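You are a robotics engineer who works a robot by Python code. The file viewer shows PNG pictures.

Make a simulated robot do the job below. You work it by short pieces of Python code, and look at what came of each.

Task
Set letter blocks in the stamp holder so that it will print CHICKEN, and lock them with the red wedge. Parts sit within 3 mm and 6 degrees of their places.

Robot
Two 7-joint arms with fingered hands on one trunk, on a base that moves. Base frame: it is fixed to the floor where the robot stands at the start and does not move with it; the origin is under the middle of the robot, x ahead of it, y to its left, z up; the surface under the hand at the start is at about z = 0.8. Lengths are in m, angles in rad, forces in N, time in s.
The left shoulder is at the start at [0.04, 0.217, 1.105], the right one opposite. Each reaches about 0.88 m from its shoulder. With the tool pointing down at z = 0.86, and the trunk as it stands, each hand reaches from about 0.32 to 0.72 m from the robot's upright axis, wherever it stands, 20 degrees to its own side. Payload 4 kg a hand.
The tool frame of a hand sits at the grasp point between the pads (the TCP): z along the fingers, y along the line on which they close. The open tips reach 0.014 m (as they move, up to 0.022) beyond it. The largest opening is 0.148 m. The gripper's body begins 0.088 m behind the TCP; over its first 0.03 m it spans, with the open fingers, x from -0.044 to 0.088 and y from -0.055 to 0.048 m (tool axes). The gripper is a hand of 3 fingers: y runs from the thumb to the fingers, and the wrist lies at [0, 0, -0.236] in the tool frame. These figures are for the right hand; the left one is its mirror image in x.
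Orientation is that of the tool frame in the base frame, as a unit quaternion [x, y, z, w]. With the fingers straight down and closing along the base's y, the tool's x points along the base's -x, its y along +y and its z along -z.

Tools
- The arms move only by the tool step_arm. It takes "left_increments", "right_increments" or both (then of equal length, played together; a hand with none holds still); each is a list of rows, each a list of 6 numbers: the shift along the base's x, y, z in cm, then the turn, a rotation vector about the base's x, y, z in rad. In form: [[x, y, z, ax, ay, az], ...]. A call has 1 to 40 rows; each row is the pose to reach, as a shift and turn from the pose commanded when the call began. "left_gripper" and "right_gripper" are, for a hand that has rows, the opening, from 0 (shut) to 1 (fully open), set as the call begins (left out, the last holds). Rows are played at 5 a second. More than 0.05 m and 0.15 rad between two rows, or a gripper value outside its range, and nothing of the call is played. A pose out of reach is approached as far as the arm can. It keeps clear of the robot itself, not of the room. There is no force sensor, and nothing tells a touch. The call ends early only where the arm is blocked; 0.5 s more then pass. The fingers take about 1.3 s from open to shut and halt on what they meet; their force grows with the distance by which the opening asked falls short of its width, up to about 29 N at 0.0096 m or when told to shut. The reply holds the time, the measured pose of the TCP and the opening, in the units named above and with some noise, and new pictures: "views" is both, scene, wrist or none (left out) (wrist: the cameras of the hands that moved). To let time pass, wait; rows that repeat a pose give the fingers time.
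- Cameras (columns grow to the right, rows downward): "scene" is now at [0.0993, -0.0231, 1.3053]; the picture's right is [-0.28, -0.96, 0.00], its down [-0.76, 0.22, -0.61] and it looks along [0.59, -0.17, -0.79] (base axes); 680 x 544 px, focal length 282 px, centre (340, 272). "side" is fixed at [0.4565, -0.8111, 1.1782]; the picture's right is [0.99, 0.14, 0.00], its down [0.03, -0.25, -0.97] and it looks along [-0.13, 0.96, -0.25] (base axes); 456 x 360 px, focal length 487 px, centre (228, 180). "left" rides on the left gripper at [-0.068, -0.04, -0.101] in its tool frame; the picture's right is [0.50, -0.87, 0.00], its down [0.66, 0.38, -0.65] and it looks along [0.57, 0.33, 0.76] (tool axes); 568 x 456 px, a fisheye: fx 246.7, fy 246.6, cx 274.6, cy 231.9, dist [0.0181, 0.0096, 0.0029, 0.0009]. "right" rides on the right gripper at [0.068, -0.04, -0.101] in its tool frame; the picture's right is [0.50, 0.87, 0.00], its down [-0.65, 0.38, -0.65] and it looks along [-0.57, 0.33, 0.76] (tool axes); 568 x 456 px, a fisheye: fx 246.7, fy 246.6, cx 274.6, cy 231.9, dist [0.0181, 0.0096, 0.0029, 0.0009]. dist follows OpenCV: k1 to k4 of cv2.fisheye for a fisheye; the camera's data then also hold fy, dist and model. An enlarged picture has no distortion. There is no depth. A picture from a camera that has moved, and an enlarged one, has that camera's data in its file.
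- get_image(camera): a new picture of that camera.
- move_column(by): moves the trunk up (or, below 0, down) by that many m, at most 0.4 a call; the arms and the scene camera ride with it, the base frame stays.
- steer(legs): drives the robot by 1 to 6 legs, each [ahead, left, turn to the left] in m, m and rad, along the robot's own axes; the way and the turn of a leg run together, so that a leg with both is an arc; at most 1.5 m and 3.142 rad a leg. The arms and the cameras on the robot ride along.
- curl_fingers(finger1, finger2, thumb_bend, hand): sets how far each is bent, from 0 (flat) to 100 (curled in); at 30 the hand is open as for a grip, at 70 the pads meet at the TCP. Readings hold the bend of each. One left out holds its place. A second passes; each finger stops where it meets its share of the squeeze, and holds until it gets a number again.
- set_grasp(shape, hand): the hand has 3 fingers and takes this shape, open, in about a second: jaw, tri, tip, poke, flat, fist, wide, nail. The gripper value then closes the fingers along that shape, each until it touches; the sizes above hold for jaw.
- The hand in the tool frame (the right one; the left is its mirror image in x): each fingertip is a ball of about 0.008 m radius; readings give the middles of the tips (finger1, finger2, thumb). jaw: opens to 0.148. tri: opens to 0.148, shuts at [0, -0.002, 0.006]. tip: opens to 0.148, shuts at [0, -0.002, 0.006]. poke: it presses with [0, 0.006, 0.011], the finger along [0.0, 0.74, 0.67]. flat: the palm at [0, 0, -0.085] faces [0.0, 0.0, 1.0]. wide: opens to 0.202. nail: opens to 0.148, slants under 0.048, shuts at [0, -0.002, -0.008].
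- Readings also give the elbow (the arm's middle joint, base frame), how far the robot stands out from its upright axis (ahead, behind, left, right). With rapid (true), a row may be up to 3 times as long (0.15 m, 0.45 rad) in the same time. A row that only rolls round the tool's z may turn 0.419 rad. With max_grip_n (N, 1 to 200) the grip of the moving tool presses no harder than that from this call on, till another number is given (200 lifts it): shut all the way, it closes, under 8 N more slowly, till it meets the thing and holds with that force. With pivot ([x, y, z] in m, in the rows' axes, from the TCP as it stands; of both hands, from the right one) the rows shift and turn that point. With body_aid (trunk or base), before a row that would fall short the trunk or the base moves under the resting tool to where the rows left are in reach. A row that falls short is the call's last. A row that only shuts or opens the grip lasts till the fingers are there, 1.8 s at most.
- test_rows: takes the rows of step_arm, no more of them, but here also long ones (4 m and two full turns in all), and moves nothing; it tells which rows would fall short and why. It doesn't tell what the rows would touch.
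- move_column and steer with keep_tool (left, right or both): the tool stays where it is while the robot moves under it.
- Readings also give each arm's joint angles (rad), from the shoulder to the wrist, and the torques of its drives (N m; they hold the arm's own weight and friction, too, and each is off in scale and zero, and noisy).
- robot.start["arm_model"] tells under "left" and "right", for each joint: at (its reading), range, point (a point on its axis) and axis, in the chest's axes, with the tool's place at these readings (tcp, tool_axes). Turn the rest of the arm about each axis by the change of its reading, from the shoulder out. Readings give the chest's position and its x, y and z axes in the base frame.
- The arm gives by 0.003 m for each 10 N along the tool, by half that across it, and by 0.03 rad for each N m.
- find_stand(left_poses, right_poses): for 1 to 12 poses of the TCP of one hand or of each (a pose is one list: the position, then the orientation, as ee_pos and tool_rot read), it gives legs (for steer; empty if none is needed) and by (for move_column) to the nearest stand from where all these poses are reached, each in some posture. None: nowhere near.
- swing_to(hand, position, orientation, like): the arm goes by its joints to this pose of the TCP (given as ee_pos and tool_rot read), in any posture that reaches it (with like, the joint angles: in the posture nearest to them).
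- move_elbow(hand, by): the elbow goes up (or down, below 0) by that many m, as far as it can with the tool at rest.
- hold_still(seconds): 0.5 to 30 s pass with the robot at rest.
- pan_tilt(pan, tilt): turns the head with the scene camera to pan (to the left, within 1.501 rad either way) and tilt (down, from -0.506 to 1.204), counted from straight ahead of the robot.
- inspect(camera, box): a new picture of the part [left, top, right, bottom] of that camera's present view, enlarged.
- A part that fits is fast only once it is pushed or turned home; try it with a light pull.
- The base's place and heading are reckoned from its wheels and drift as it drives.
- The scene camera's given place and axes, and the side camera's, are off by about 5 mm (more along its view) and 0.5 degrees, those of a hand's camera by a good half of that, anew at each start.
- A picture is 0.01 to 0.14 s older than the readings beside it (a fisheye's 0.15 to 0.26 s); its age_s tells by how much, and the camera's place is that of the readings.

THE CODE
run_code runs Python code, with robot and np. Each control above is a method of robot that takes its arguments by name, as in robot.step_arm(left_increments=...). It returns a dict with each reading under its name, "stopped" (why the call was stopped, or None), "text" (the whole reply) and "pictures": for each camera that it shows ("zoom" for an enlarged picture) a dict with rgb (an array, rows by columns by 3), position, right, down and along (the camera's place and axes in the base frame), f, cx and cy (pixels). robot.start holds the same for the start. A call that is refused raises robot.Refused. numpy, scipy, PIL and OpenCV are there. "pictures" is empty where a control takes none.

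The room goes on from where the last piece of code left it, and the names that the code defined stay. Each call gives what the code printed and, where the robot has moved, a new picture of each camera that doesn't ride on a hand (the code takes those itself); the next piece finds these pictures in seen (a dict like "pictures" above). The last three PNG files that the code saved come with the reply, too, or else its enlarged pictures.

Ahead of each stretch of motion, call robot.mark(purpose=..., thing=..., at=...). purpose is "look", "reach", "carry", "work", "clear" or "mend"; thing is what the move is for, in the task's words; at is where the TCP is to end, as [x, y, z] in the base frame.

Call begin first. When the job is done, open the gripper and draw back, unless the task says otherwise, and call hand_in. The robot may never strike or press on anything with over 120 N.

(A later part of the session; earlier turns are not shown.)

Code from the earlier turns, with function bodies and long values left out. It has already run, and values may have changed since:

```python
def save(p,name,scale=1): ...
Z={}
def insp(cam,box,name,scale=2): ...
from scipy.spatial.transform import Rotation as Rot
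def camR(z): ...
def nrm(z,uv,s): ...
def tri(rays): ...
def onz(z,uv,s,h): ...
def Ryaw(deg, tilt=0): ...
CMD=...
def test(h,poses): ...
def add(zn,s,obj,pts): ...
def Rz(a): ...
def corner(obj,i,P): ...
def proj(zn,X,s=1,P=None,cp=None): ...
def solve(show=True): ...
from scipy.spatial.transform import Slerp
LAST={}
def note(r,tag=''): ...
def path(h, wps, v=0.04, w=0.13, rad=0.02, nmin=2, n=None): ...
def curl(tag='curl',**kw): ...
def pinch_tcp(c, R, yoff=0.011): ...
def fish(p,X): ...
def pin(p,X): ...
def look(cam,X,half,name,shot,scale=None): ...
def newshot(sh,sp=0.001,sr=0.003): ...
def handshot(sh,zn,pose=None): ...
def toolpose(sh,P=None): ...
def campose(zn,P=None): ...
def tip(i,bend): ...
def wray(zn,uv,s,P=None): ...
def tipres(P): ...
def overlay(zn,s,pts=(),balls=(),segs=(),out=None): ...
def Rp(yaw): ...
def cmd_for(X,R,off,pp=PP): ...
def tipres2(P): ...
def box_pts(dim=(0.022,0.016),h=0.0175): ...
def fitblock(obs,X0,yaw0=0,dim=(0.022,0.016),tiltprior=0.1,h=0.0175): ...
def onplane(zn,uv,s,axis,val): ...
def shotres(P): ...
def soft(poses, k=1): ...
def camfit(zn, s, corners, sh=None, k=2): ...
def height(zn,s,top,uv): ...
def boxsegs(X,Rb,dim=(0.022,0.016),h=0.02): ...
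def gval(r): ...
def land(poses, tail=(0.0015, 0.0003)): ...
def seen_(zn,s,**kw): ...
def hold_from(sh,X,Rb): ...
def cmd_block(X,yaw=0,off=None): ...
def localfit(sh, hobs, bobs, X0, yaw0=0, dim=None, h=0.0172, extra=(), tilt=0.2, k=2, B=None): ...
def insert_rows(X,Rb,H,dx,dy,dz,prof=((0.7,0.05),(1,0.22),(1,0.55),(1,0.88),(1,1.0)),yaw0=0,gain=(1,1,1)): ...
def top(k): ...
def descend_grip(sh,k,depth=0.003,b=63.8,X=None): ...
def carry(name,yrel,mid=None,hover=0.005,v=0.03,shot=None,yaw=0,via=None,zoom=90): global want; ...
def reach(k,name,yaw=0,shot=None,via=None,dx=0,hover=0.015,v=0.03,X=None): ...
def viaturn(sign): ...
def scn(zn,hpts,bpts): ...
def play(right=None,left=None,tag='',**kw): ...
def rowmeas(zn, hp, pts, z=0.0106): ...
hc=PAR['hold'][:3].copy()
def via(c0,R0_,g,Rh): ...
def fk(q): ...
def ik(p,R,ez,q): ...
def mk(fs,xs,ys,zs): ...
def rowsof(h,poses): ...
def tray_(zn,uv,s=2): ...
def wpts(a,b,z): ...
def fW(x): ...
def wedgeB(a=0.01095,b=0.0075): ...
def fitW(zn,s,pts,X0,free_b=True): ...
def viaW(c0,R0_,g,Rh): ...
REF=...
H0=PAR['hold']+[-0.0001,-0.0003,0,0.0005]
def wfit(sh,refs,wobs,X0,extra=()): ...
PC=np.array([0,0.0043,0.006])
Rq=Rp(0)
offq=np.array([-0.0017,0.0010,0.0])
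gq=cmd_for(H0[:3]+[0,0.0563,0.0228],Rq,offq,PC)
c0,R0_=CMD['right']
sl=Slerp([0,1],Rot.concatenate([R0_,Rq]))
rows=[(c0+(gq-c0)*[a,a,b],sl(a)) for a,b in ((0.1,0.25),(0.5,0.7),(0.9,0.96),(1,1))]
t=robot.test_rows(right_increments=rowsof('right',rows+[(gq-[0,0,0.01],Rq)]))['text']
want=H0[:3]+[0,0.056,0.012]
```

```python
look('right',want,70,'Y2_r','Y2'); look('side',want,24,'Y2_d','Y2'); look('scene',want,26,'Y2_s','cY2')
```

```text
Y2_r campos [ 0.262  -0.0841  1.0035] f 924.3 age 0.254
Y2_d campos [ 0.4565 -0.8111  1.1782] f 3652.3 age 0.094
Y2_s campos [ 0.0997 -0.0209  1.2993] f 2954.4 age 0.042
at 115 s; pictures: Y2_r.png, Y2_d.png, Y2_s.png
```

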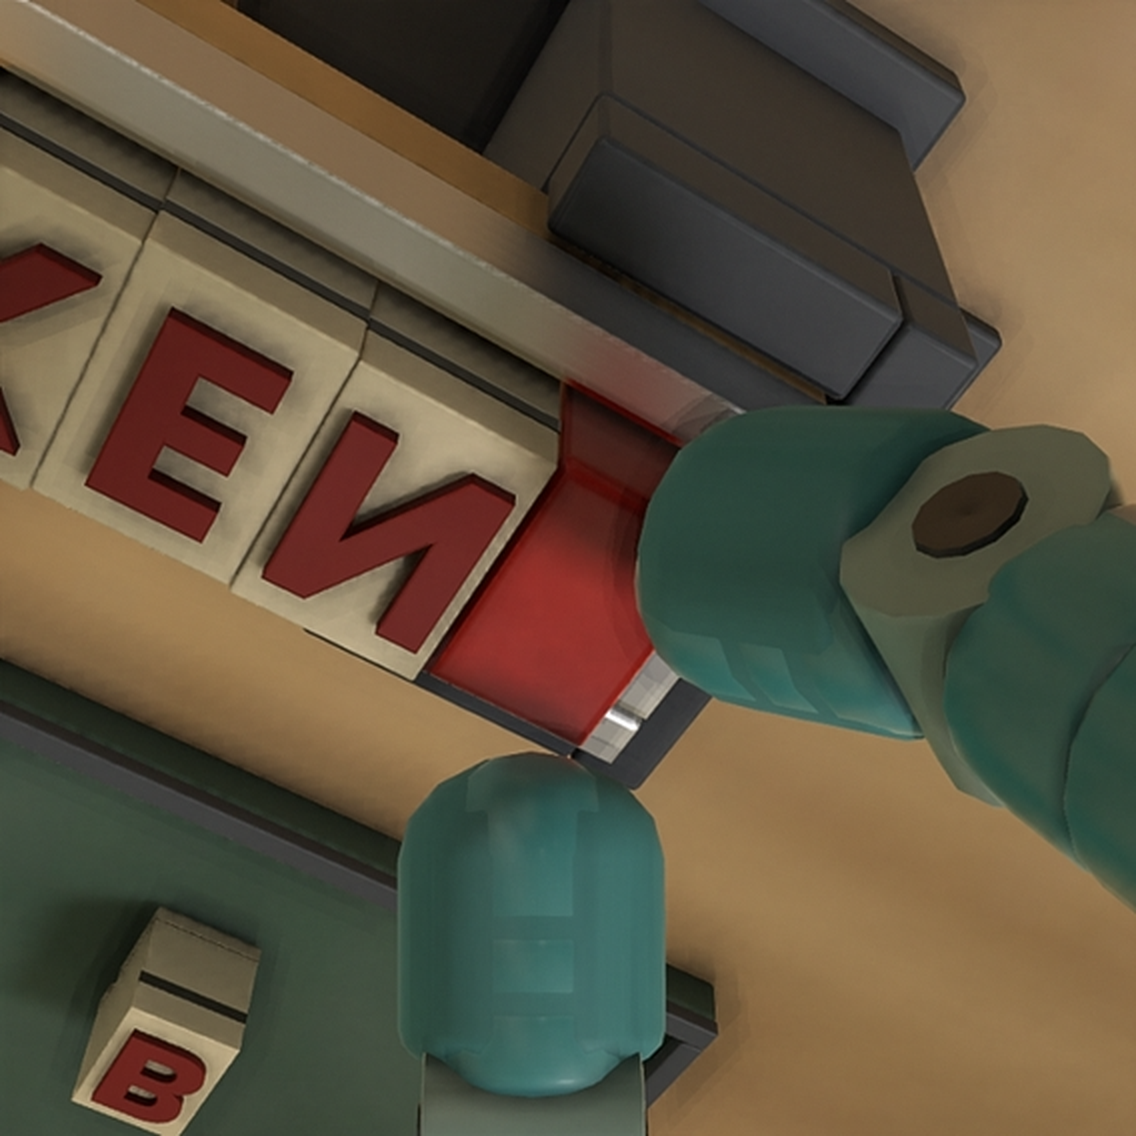

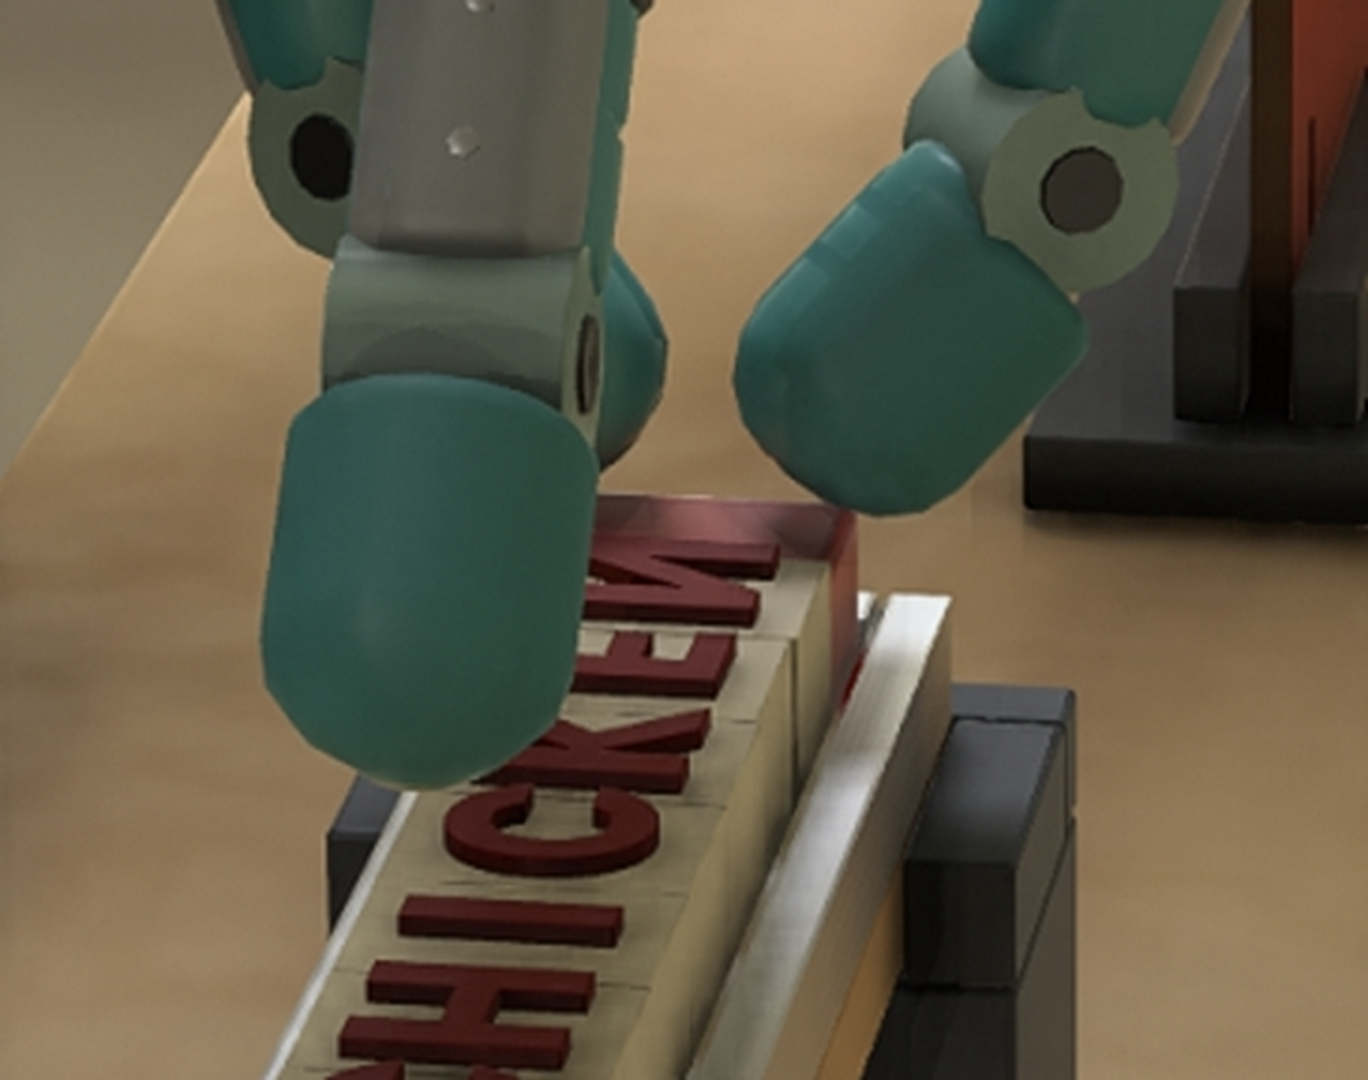

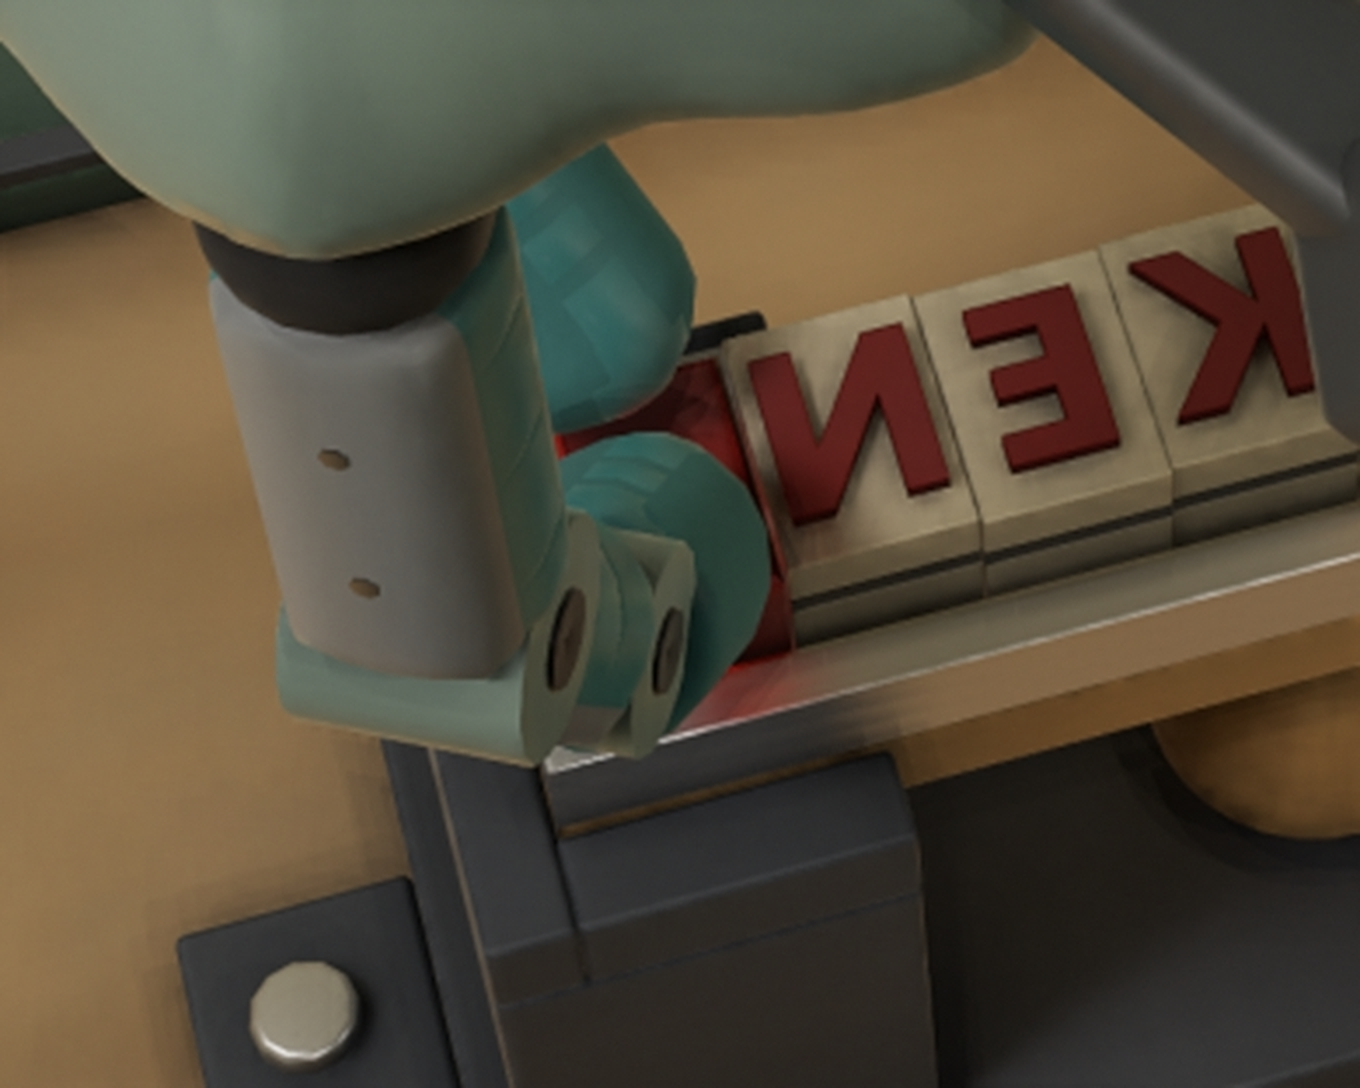

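```python
c0,R0_=CMD['right']; tq0=np.array(LAST['right_joint torques']) if 'right_joint torques' in LAST else None
rows=[(c0+np.array(d)/1000,R0_) for d in ((0,-0.9,-0.4),(0,-1.5,-1.8),(0,-1.5,-3.8),(0,-1.5,-5.8),(0,-1.5,-7.0))]
robot.mark(purpose='work',thing='red wedge',at=list(map(float,c0+[0,-0.0015,-0.003])))
play(right=rows,tag='pressW',max_grip_n=20)
print(tq0, LAST.get('right_joint torques'))
look('right',want,70,'Z_r','Z_'); look('side',want,24,'Z_d','Z_'); look('scene',want,26,'Z_s','cZ')
```

```text
pressW t 116.1 stop None pos [ 0.3298 -0.0512  0.8969] err mm [-1.4  2.3  3.7] rot err deg [ 0.48 -0.   -0.  ]
   bend [69.0, 70.0, 16.0] tips [[0.0079, 0.0051, 0.005], [-0.0078, 0.0032, 0.0063], [0.0, -0.1069, -0.0077]] w 0.0979 chest [0.0039, 0.0009, 1.0989]
[14.22  0.65  5.94 -0.24  0.    0.09  0.05] [12.1, 1.24, 3.5, -0.29, 0.07, 0.31, 0.02]
Z_r campos [ 0.2617 -0.087   0.9995] f 928.9 age 0.255
Z_d campos [ 0.4565 -0.8111  1.1782] f 3652.3 age 0.095
Z_s campos [ 0.0987 -0.0205  1.2995] f 2954.4 age 0.043
at 116 s; pictures: scene, side, Z_r.png, Z_d.png, Z_s.png
```

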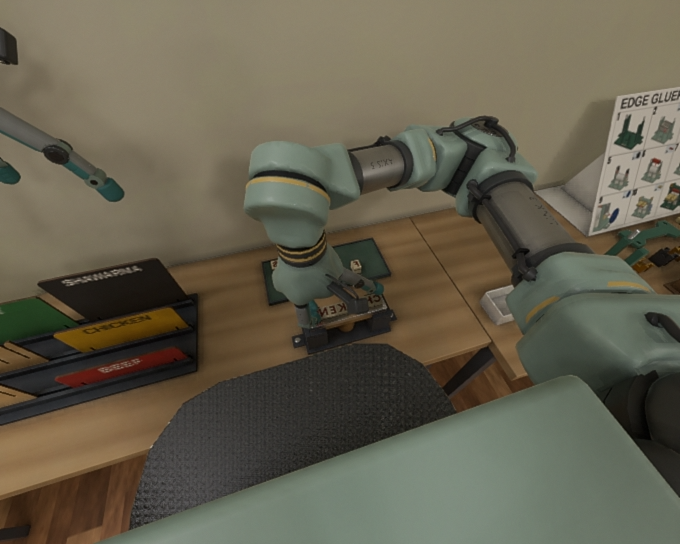

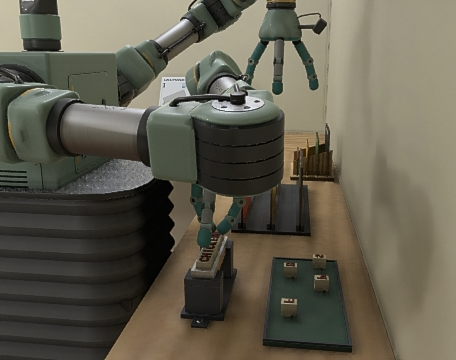

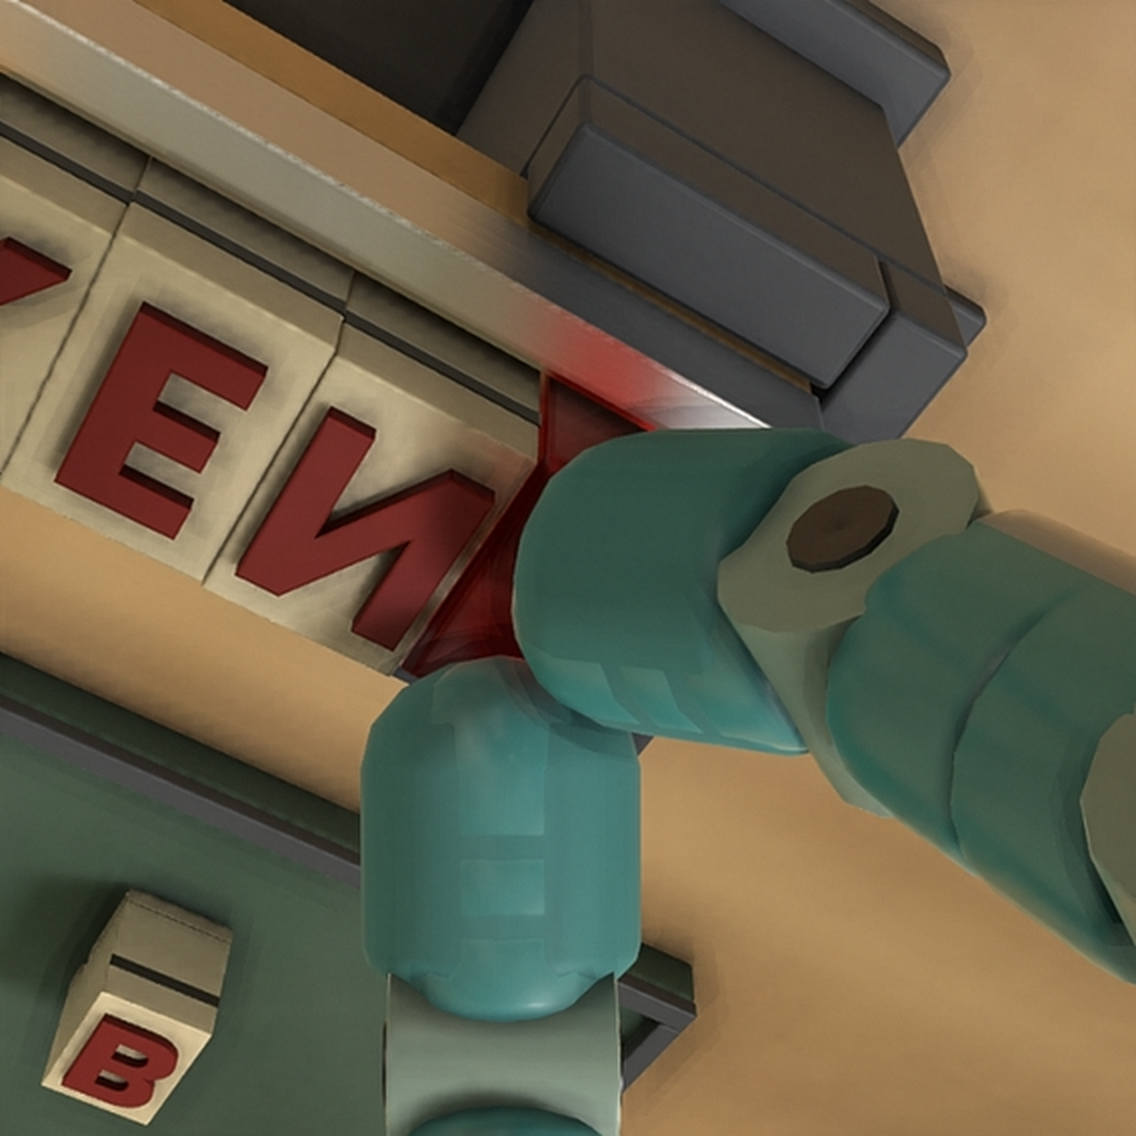

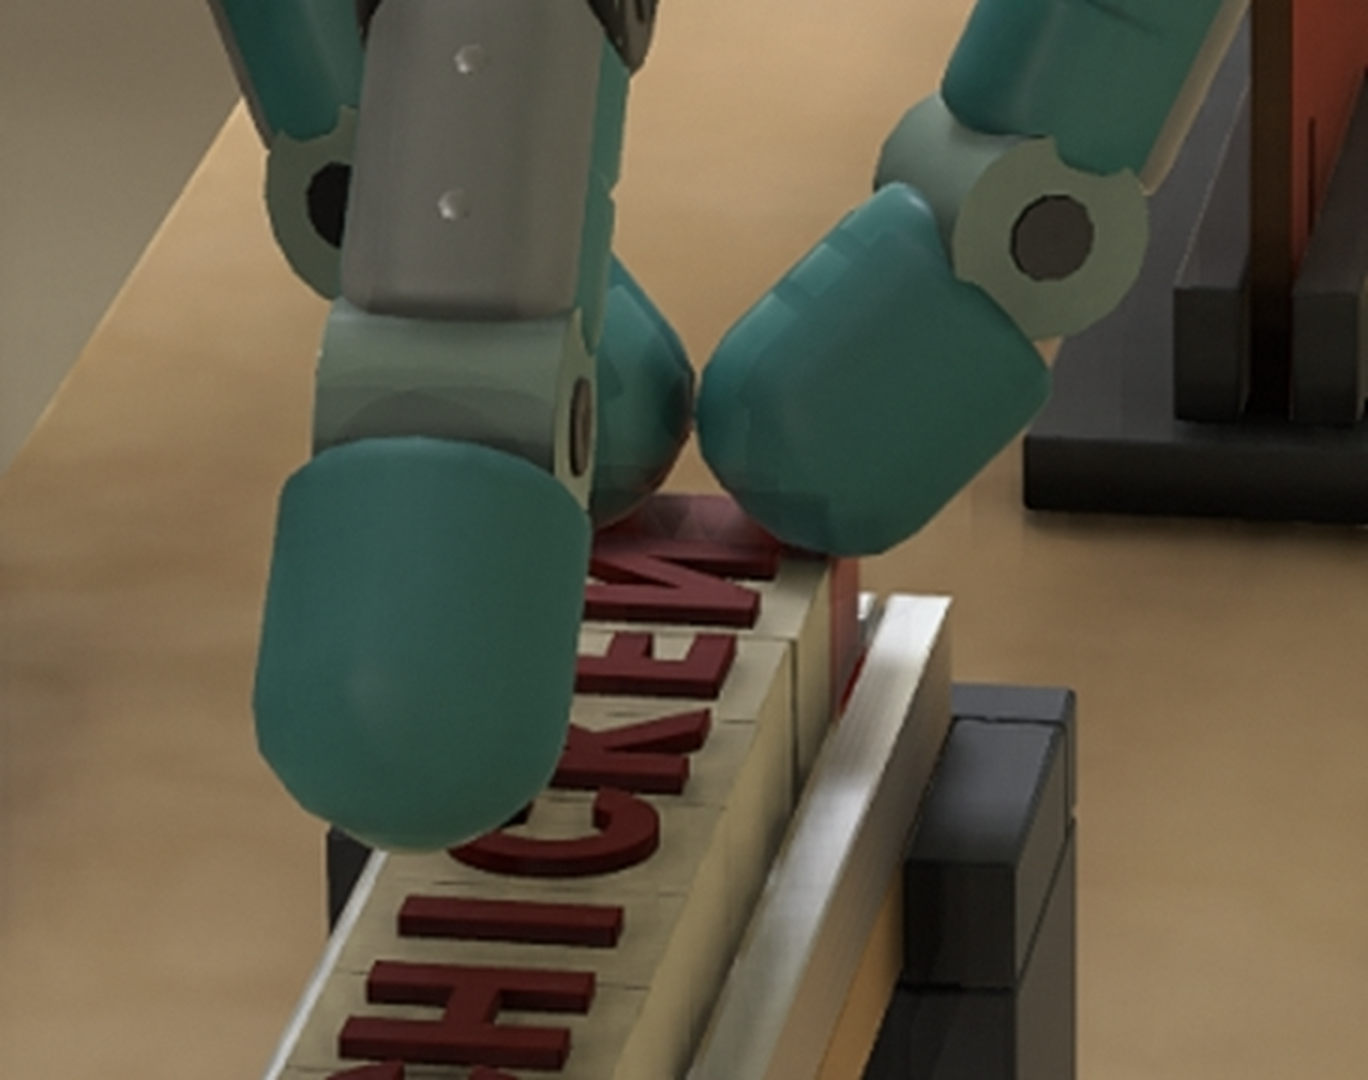

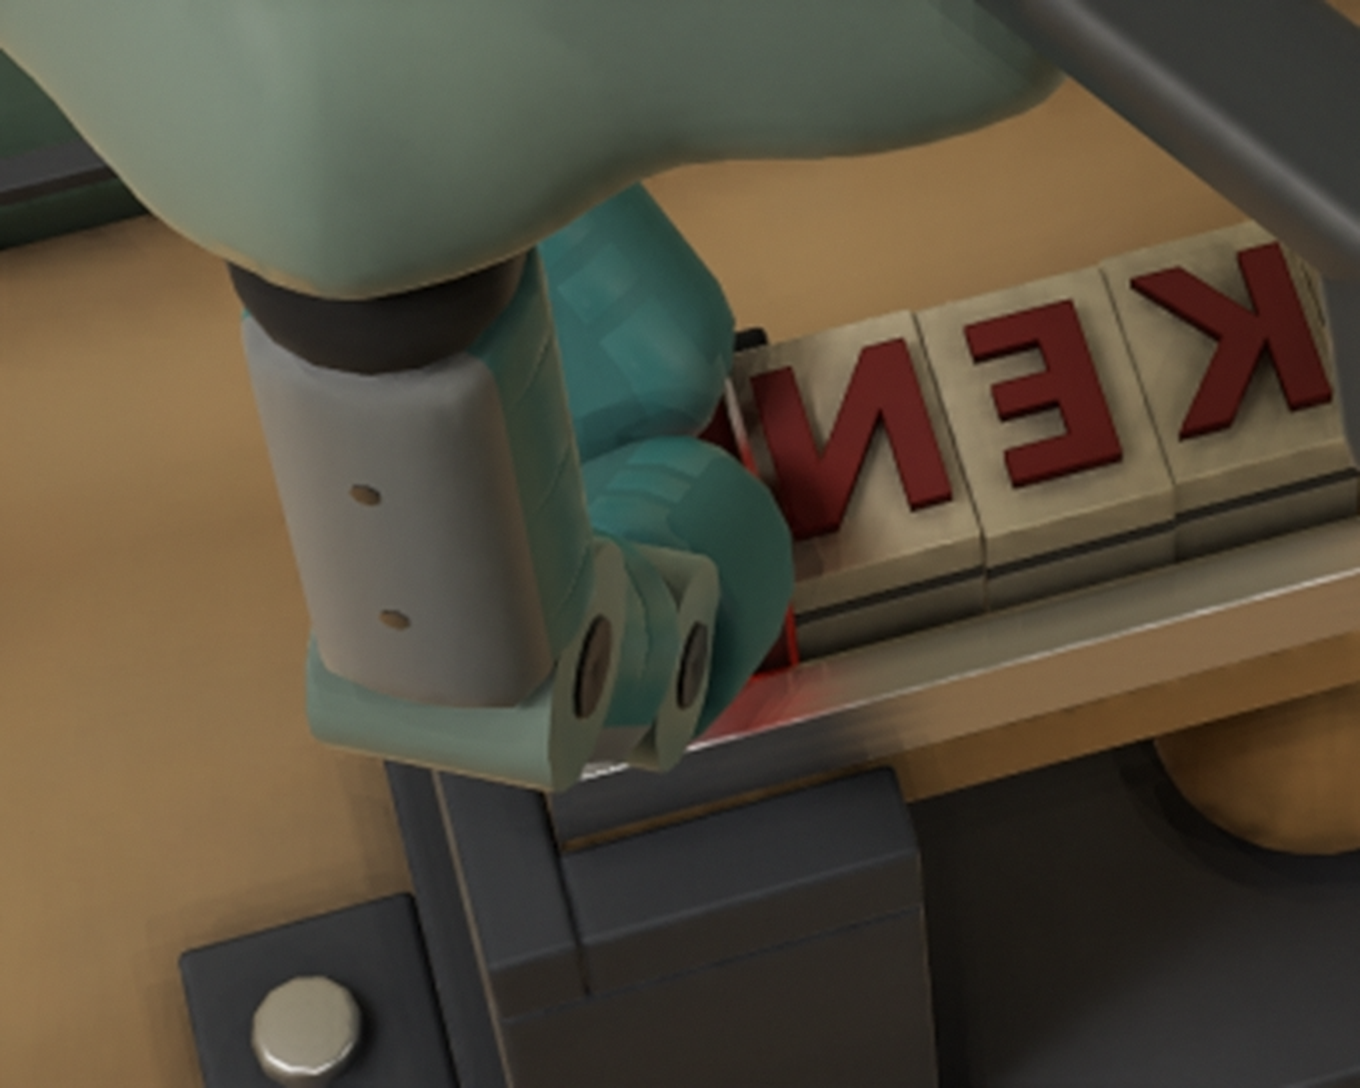

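```python
c0,R0_=CMD['right']; gend=np.array([0.41,-0.21,1.02]); Rend=Ryaw(0)
robot.mark(purpose='clear',thing='red wedge',at=list(map(float,gend)))
play(right=[(c0+np.array(d)/1000,R0_) for d in ((0,0,7),(1,-1,22),(4,-5,38))],tag='off',max_grip_n=200)
pr=path('right',[(gend,Rend)],v=0.04)
t=robot.test_rows(right_increments=rowsof('right',pr))['text']; print(len(pr),t)
if 'every row' in t:
    play(right=pr,tag='back',right_gripper=1.0,max_grip_n=200)
look('scene',hc+[0,0.0,0.005],40,'fin_s','cfin'); look('side',hc+[0,0,0.003],32,'fin_d','d0'); look('scene',np.array([0.48,-0.09,0.82]),62,'fin_t','cfin')
```

```text
off t 117.2 stop None pos [ 0.332  -0.0573  0.9313] err mm [-3.2  1.2  0.1] rot err deg [0.25 0.12 0.11]
   bend [69.0, 69.0, 30.0] tips [[0.0088, 0.0051, 0.0053], [-0.0095, 0.0048, 0.0059], [0.0, -0.1069, -0.0096]] w 0.0983 chest [0.0042, 0.0008, 1.0978]
8 every row is in reach
right fingertips at the last pose, as now bent (base frame): [[0.4, -0.203, 1.014], [0.418, -0.203, 1.014], [0.409, -0.315, 1.029]]
back t 120.0 stop None pos [ 0.4095 -0.209   1.0197] err mm [-0.5  1.  -0.3] rot err deg [-0.34 -0.    0.  ]
   bend [30.0, 30.0, 30.0] tips [[0.0702, 0.0416, 0.0065], [-0.0711, 0.0417, 0.0061], [0.0, -0.0827, 0.0063]] w 0.1481 chest [0.004, -0.0004, 1.0972]
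fin_s campos [ 0.0995 -0.022   1.2993] f 1920.4 age 0.044
fin_d campos [ 0.4565 -0.8111  1.1782] f 2739.2 age 0.063
fin_t campos [ 0.0995 -0.022   1.2993] f 1239.0 age 0.044
at 120 s; pictures: scene, side, fin_s.png, fin_d.png, fin_t.png
```

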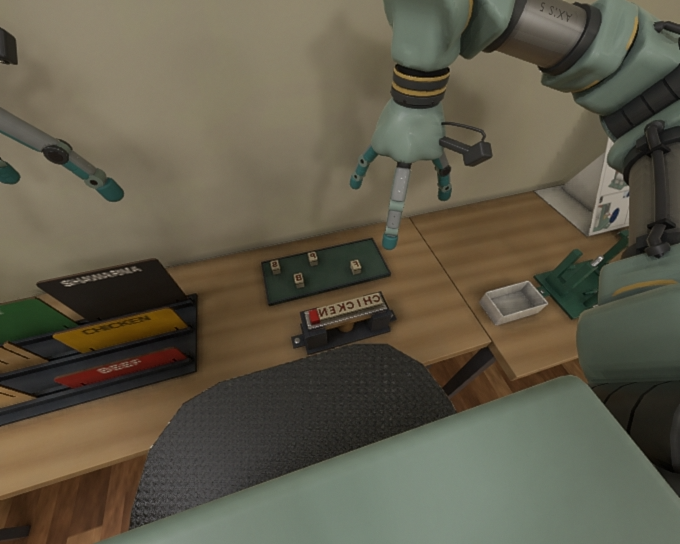

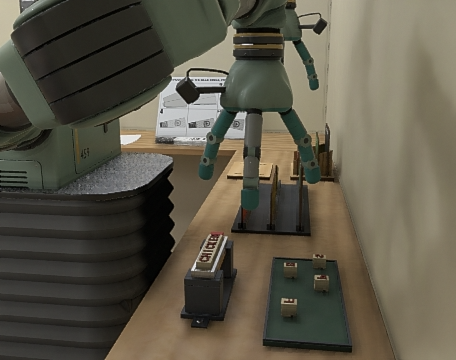

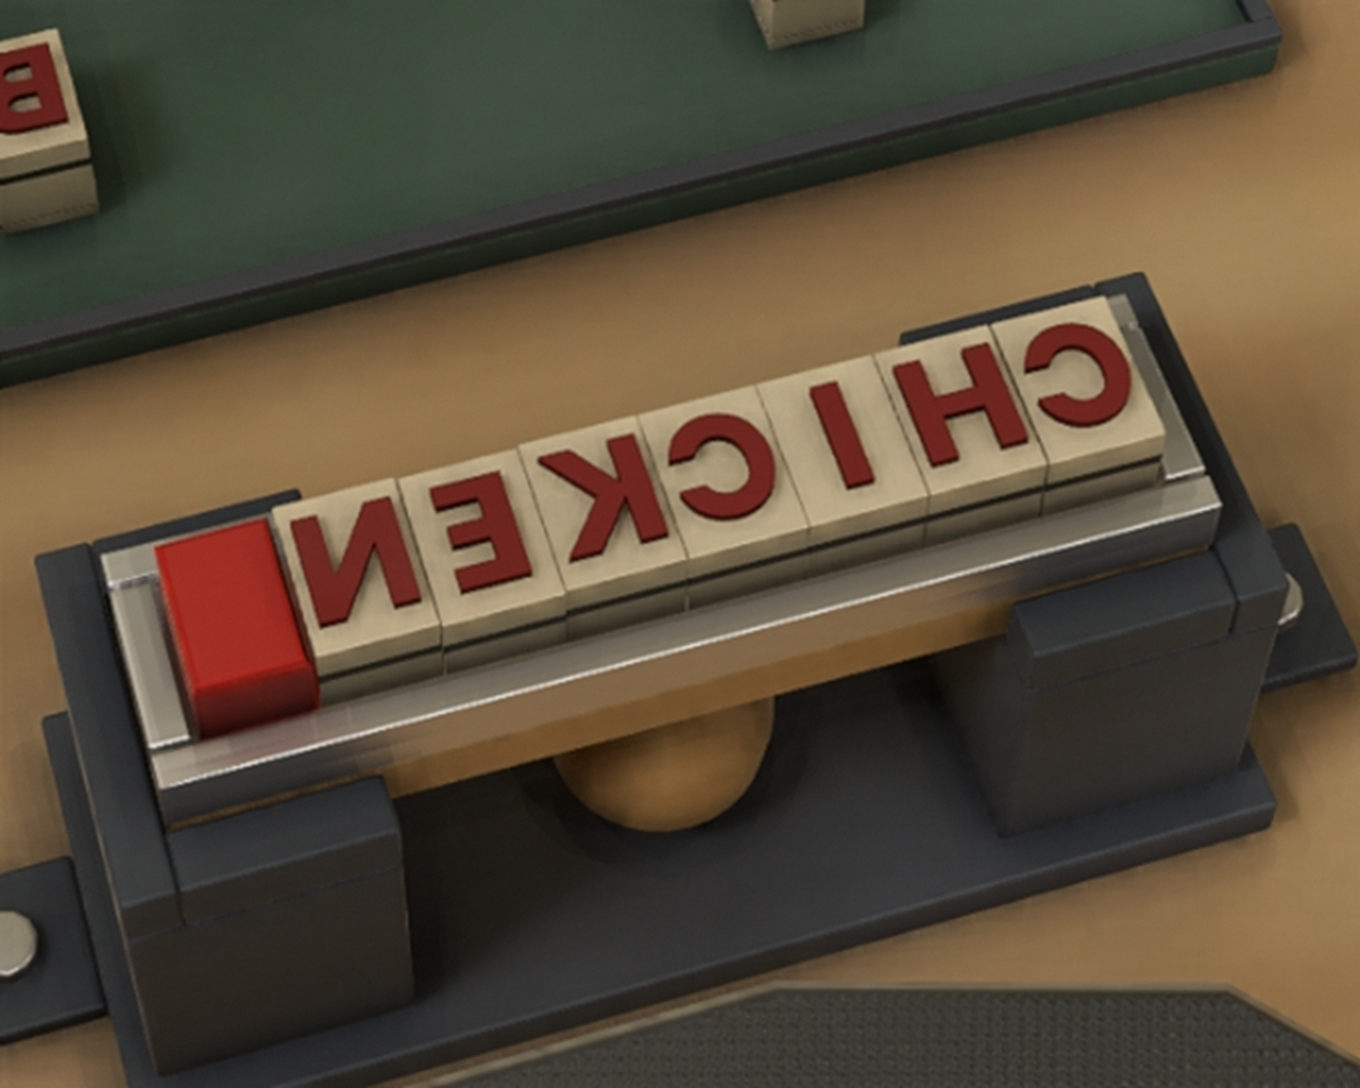

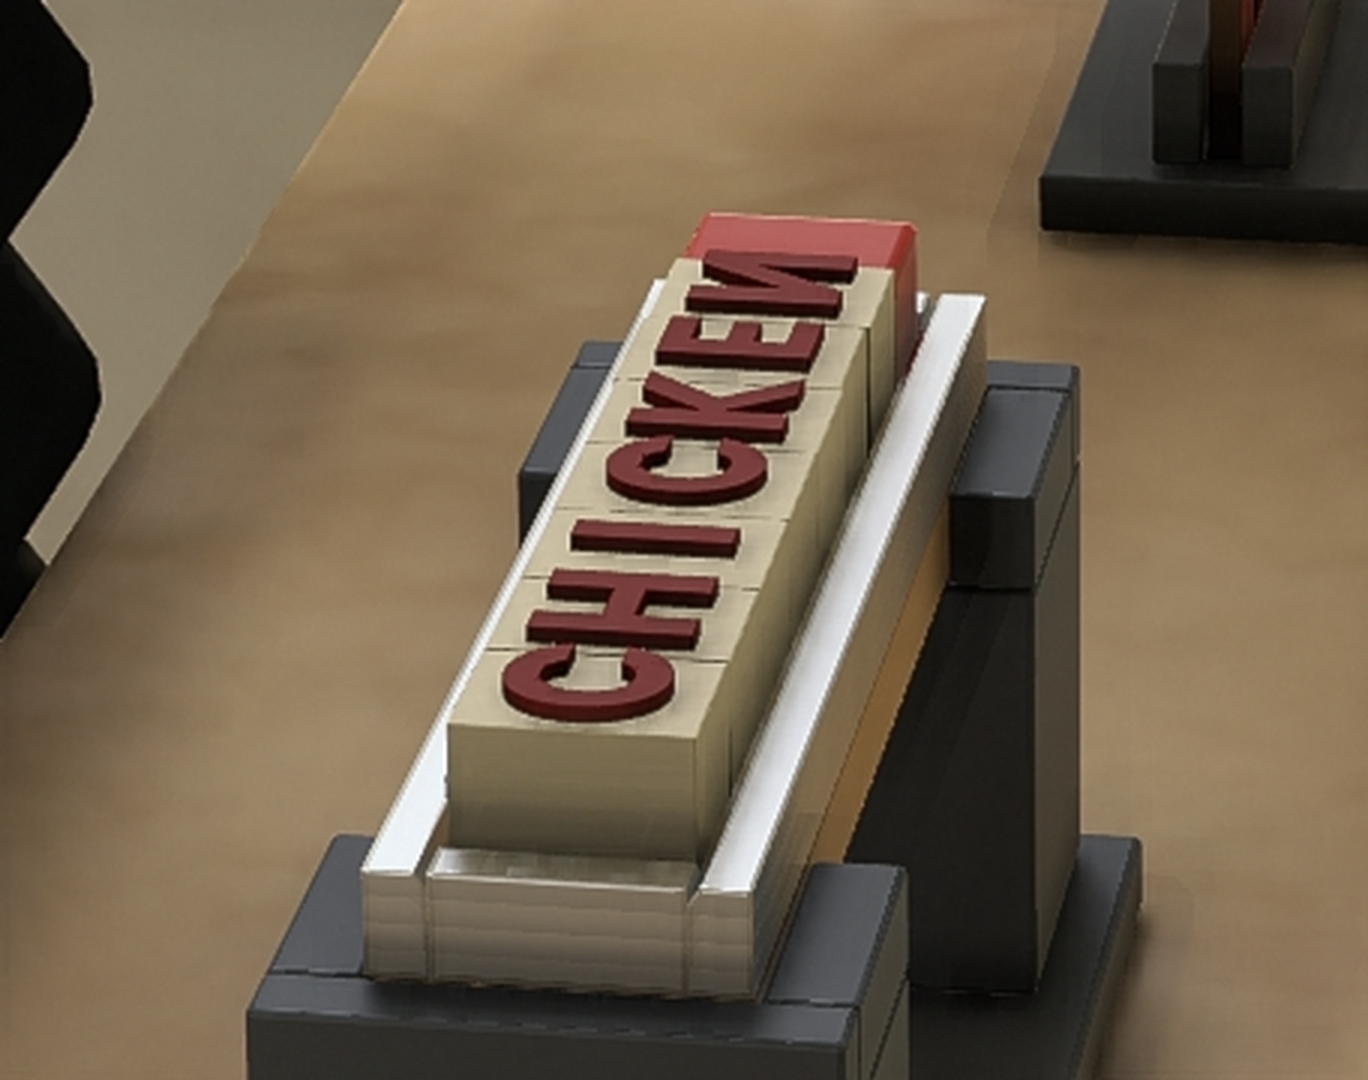

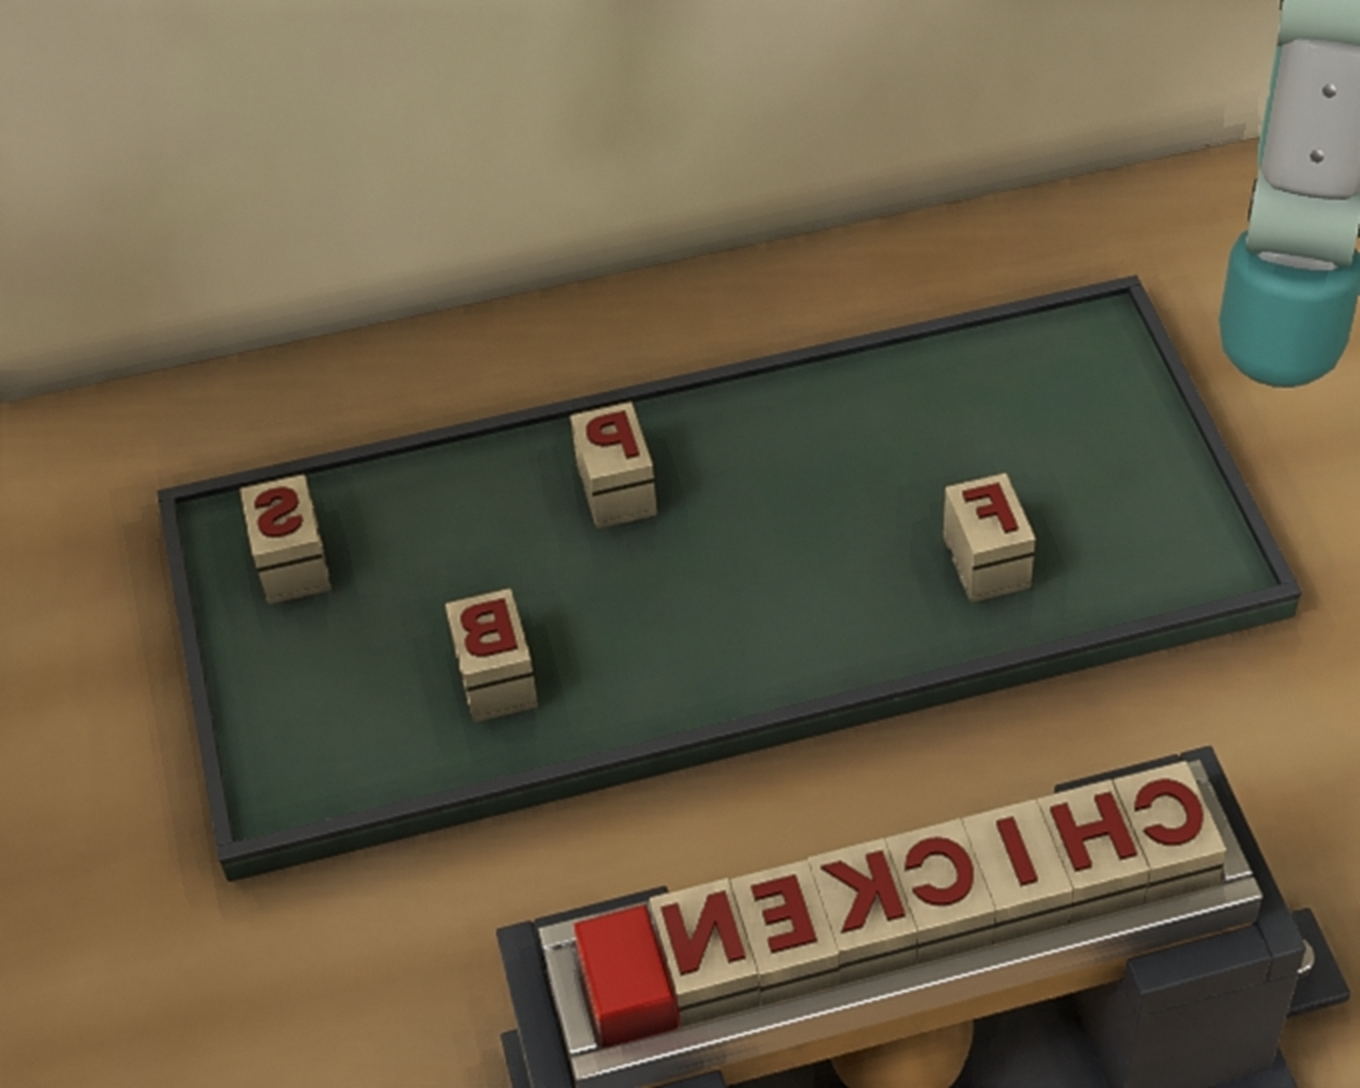

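```python
rowmeas('fin_s',{0:(101,555),1:(1125,295),2:(1221,505),3:(161,790)},dict(NFL=(272,508),NNL=(315,657),NFR=(395,478),EFR=(518,447),KFR=(637,416),CFR=(756,385),IFR=(874,355),HFR=(990,325),C1FR=(1105,296),C1NR=(1165,436)))
rowmeas('fin_s',{0:(101,555),1:(1125,295),2:(1221,505),3:(161,790)},dict(WFL=(158,547),WFR=(266,520),WNR=(308,664),WNL=(195,692)),z=0.0099)
from PIL import Image, ImageOps
im=Image.fromarray(np.asarray(Z['fin_s']['rgb']).astype('uint8')).rotate(-14,resample=Image.BICUBIC)
ImageOps.mirror(im.crop((0,190,680,370))).resize((1360,360),Image.LANCZOS).save('print.png')
```

```text
holder shift [ 0.1762 -0.1727 -3.1176] res [ 1.  1. -1. -0.  0.  0. -0. -1.]
NFL [11.4 48.4]; NNL [-10.5  48.4]; NFR [11.2 32.4]; EFR [11.2 16.2]; KFR [11.2  0.4]; CFR [ 11.3 -15.7]; IFR [ 11.3 -31.8]; HFR [ 11.4 -47.8]; C1FR [ 11.3 -63.9]; C1NR [-10.9 -63.4]; 
holder shift [ 0.1762 -0.1727 -3.1176] res [ 1.  1. -1. -0.  0.  0. -0. -1.]
WFL [10.4 63.4]; WFR [10.4 49.5]; WNR [-10.8  49.4]; WNL [-10.6  63.5];
at 120 s; pictures: print.png
```

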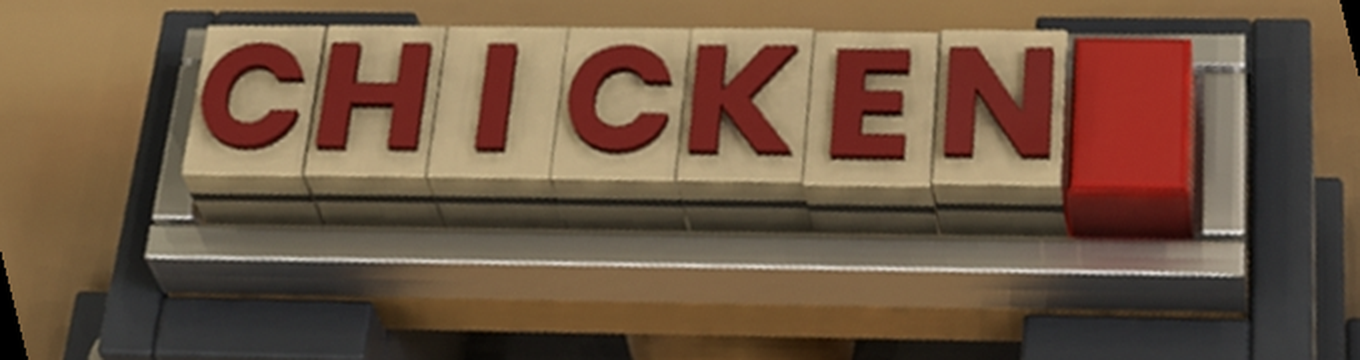

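Request:
hand_in()

```text
Handed in.
```

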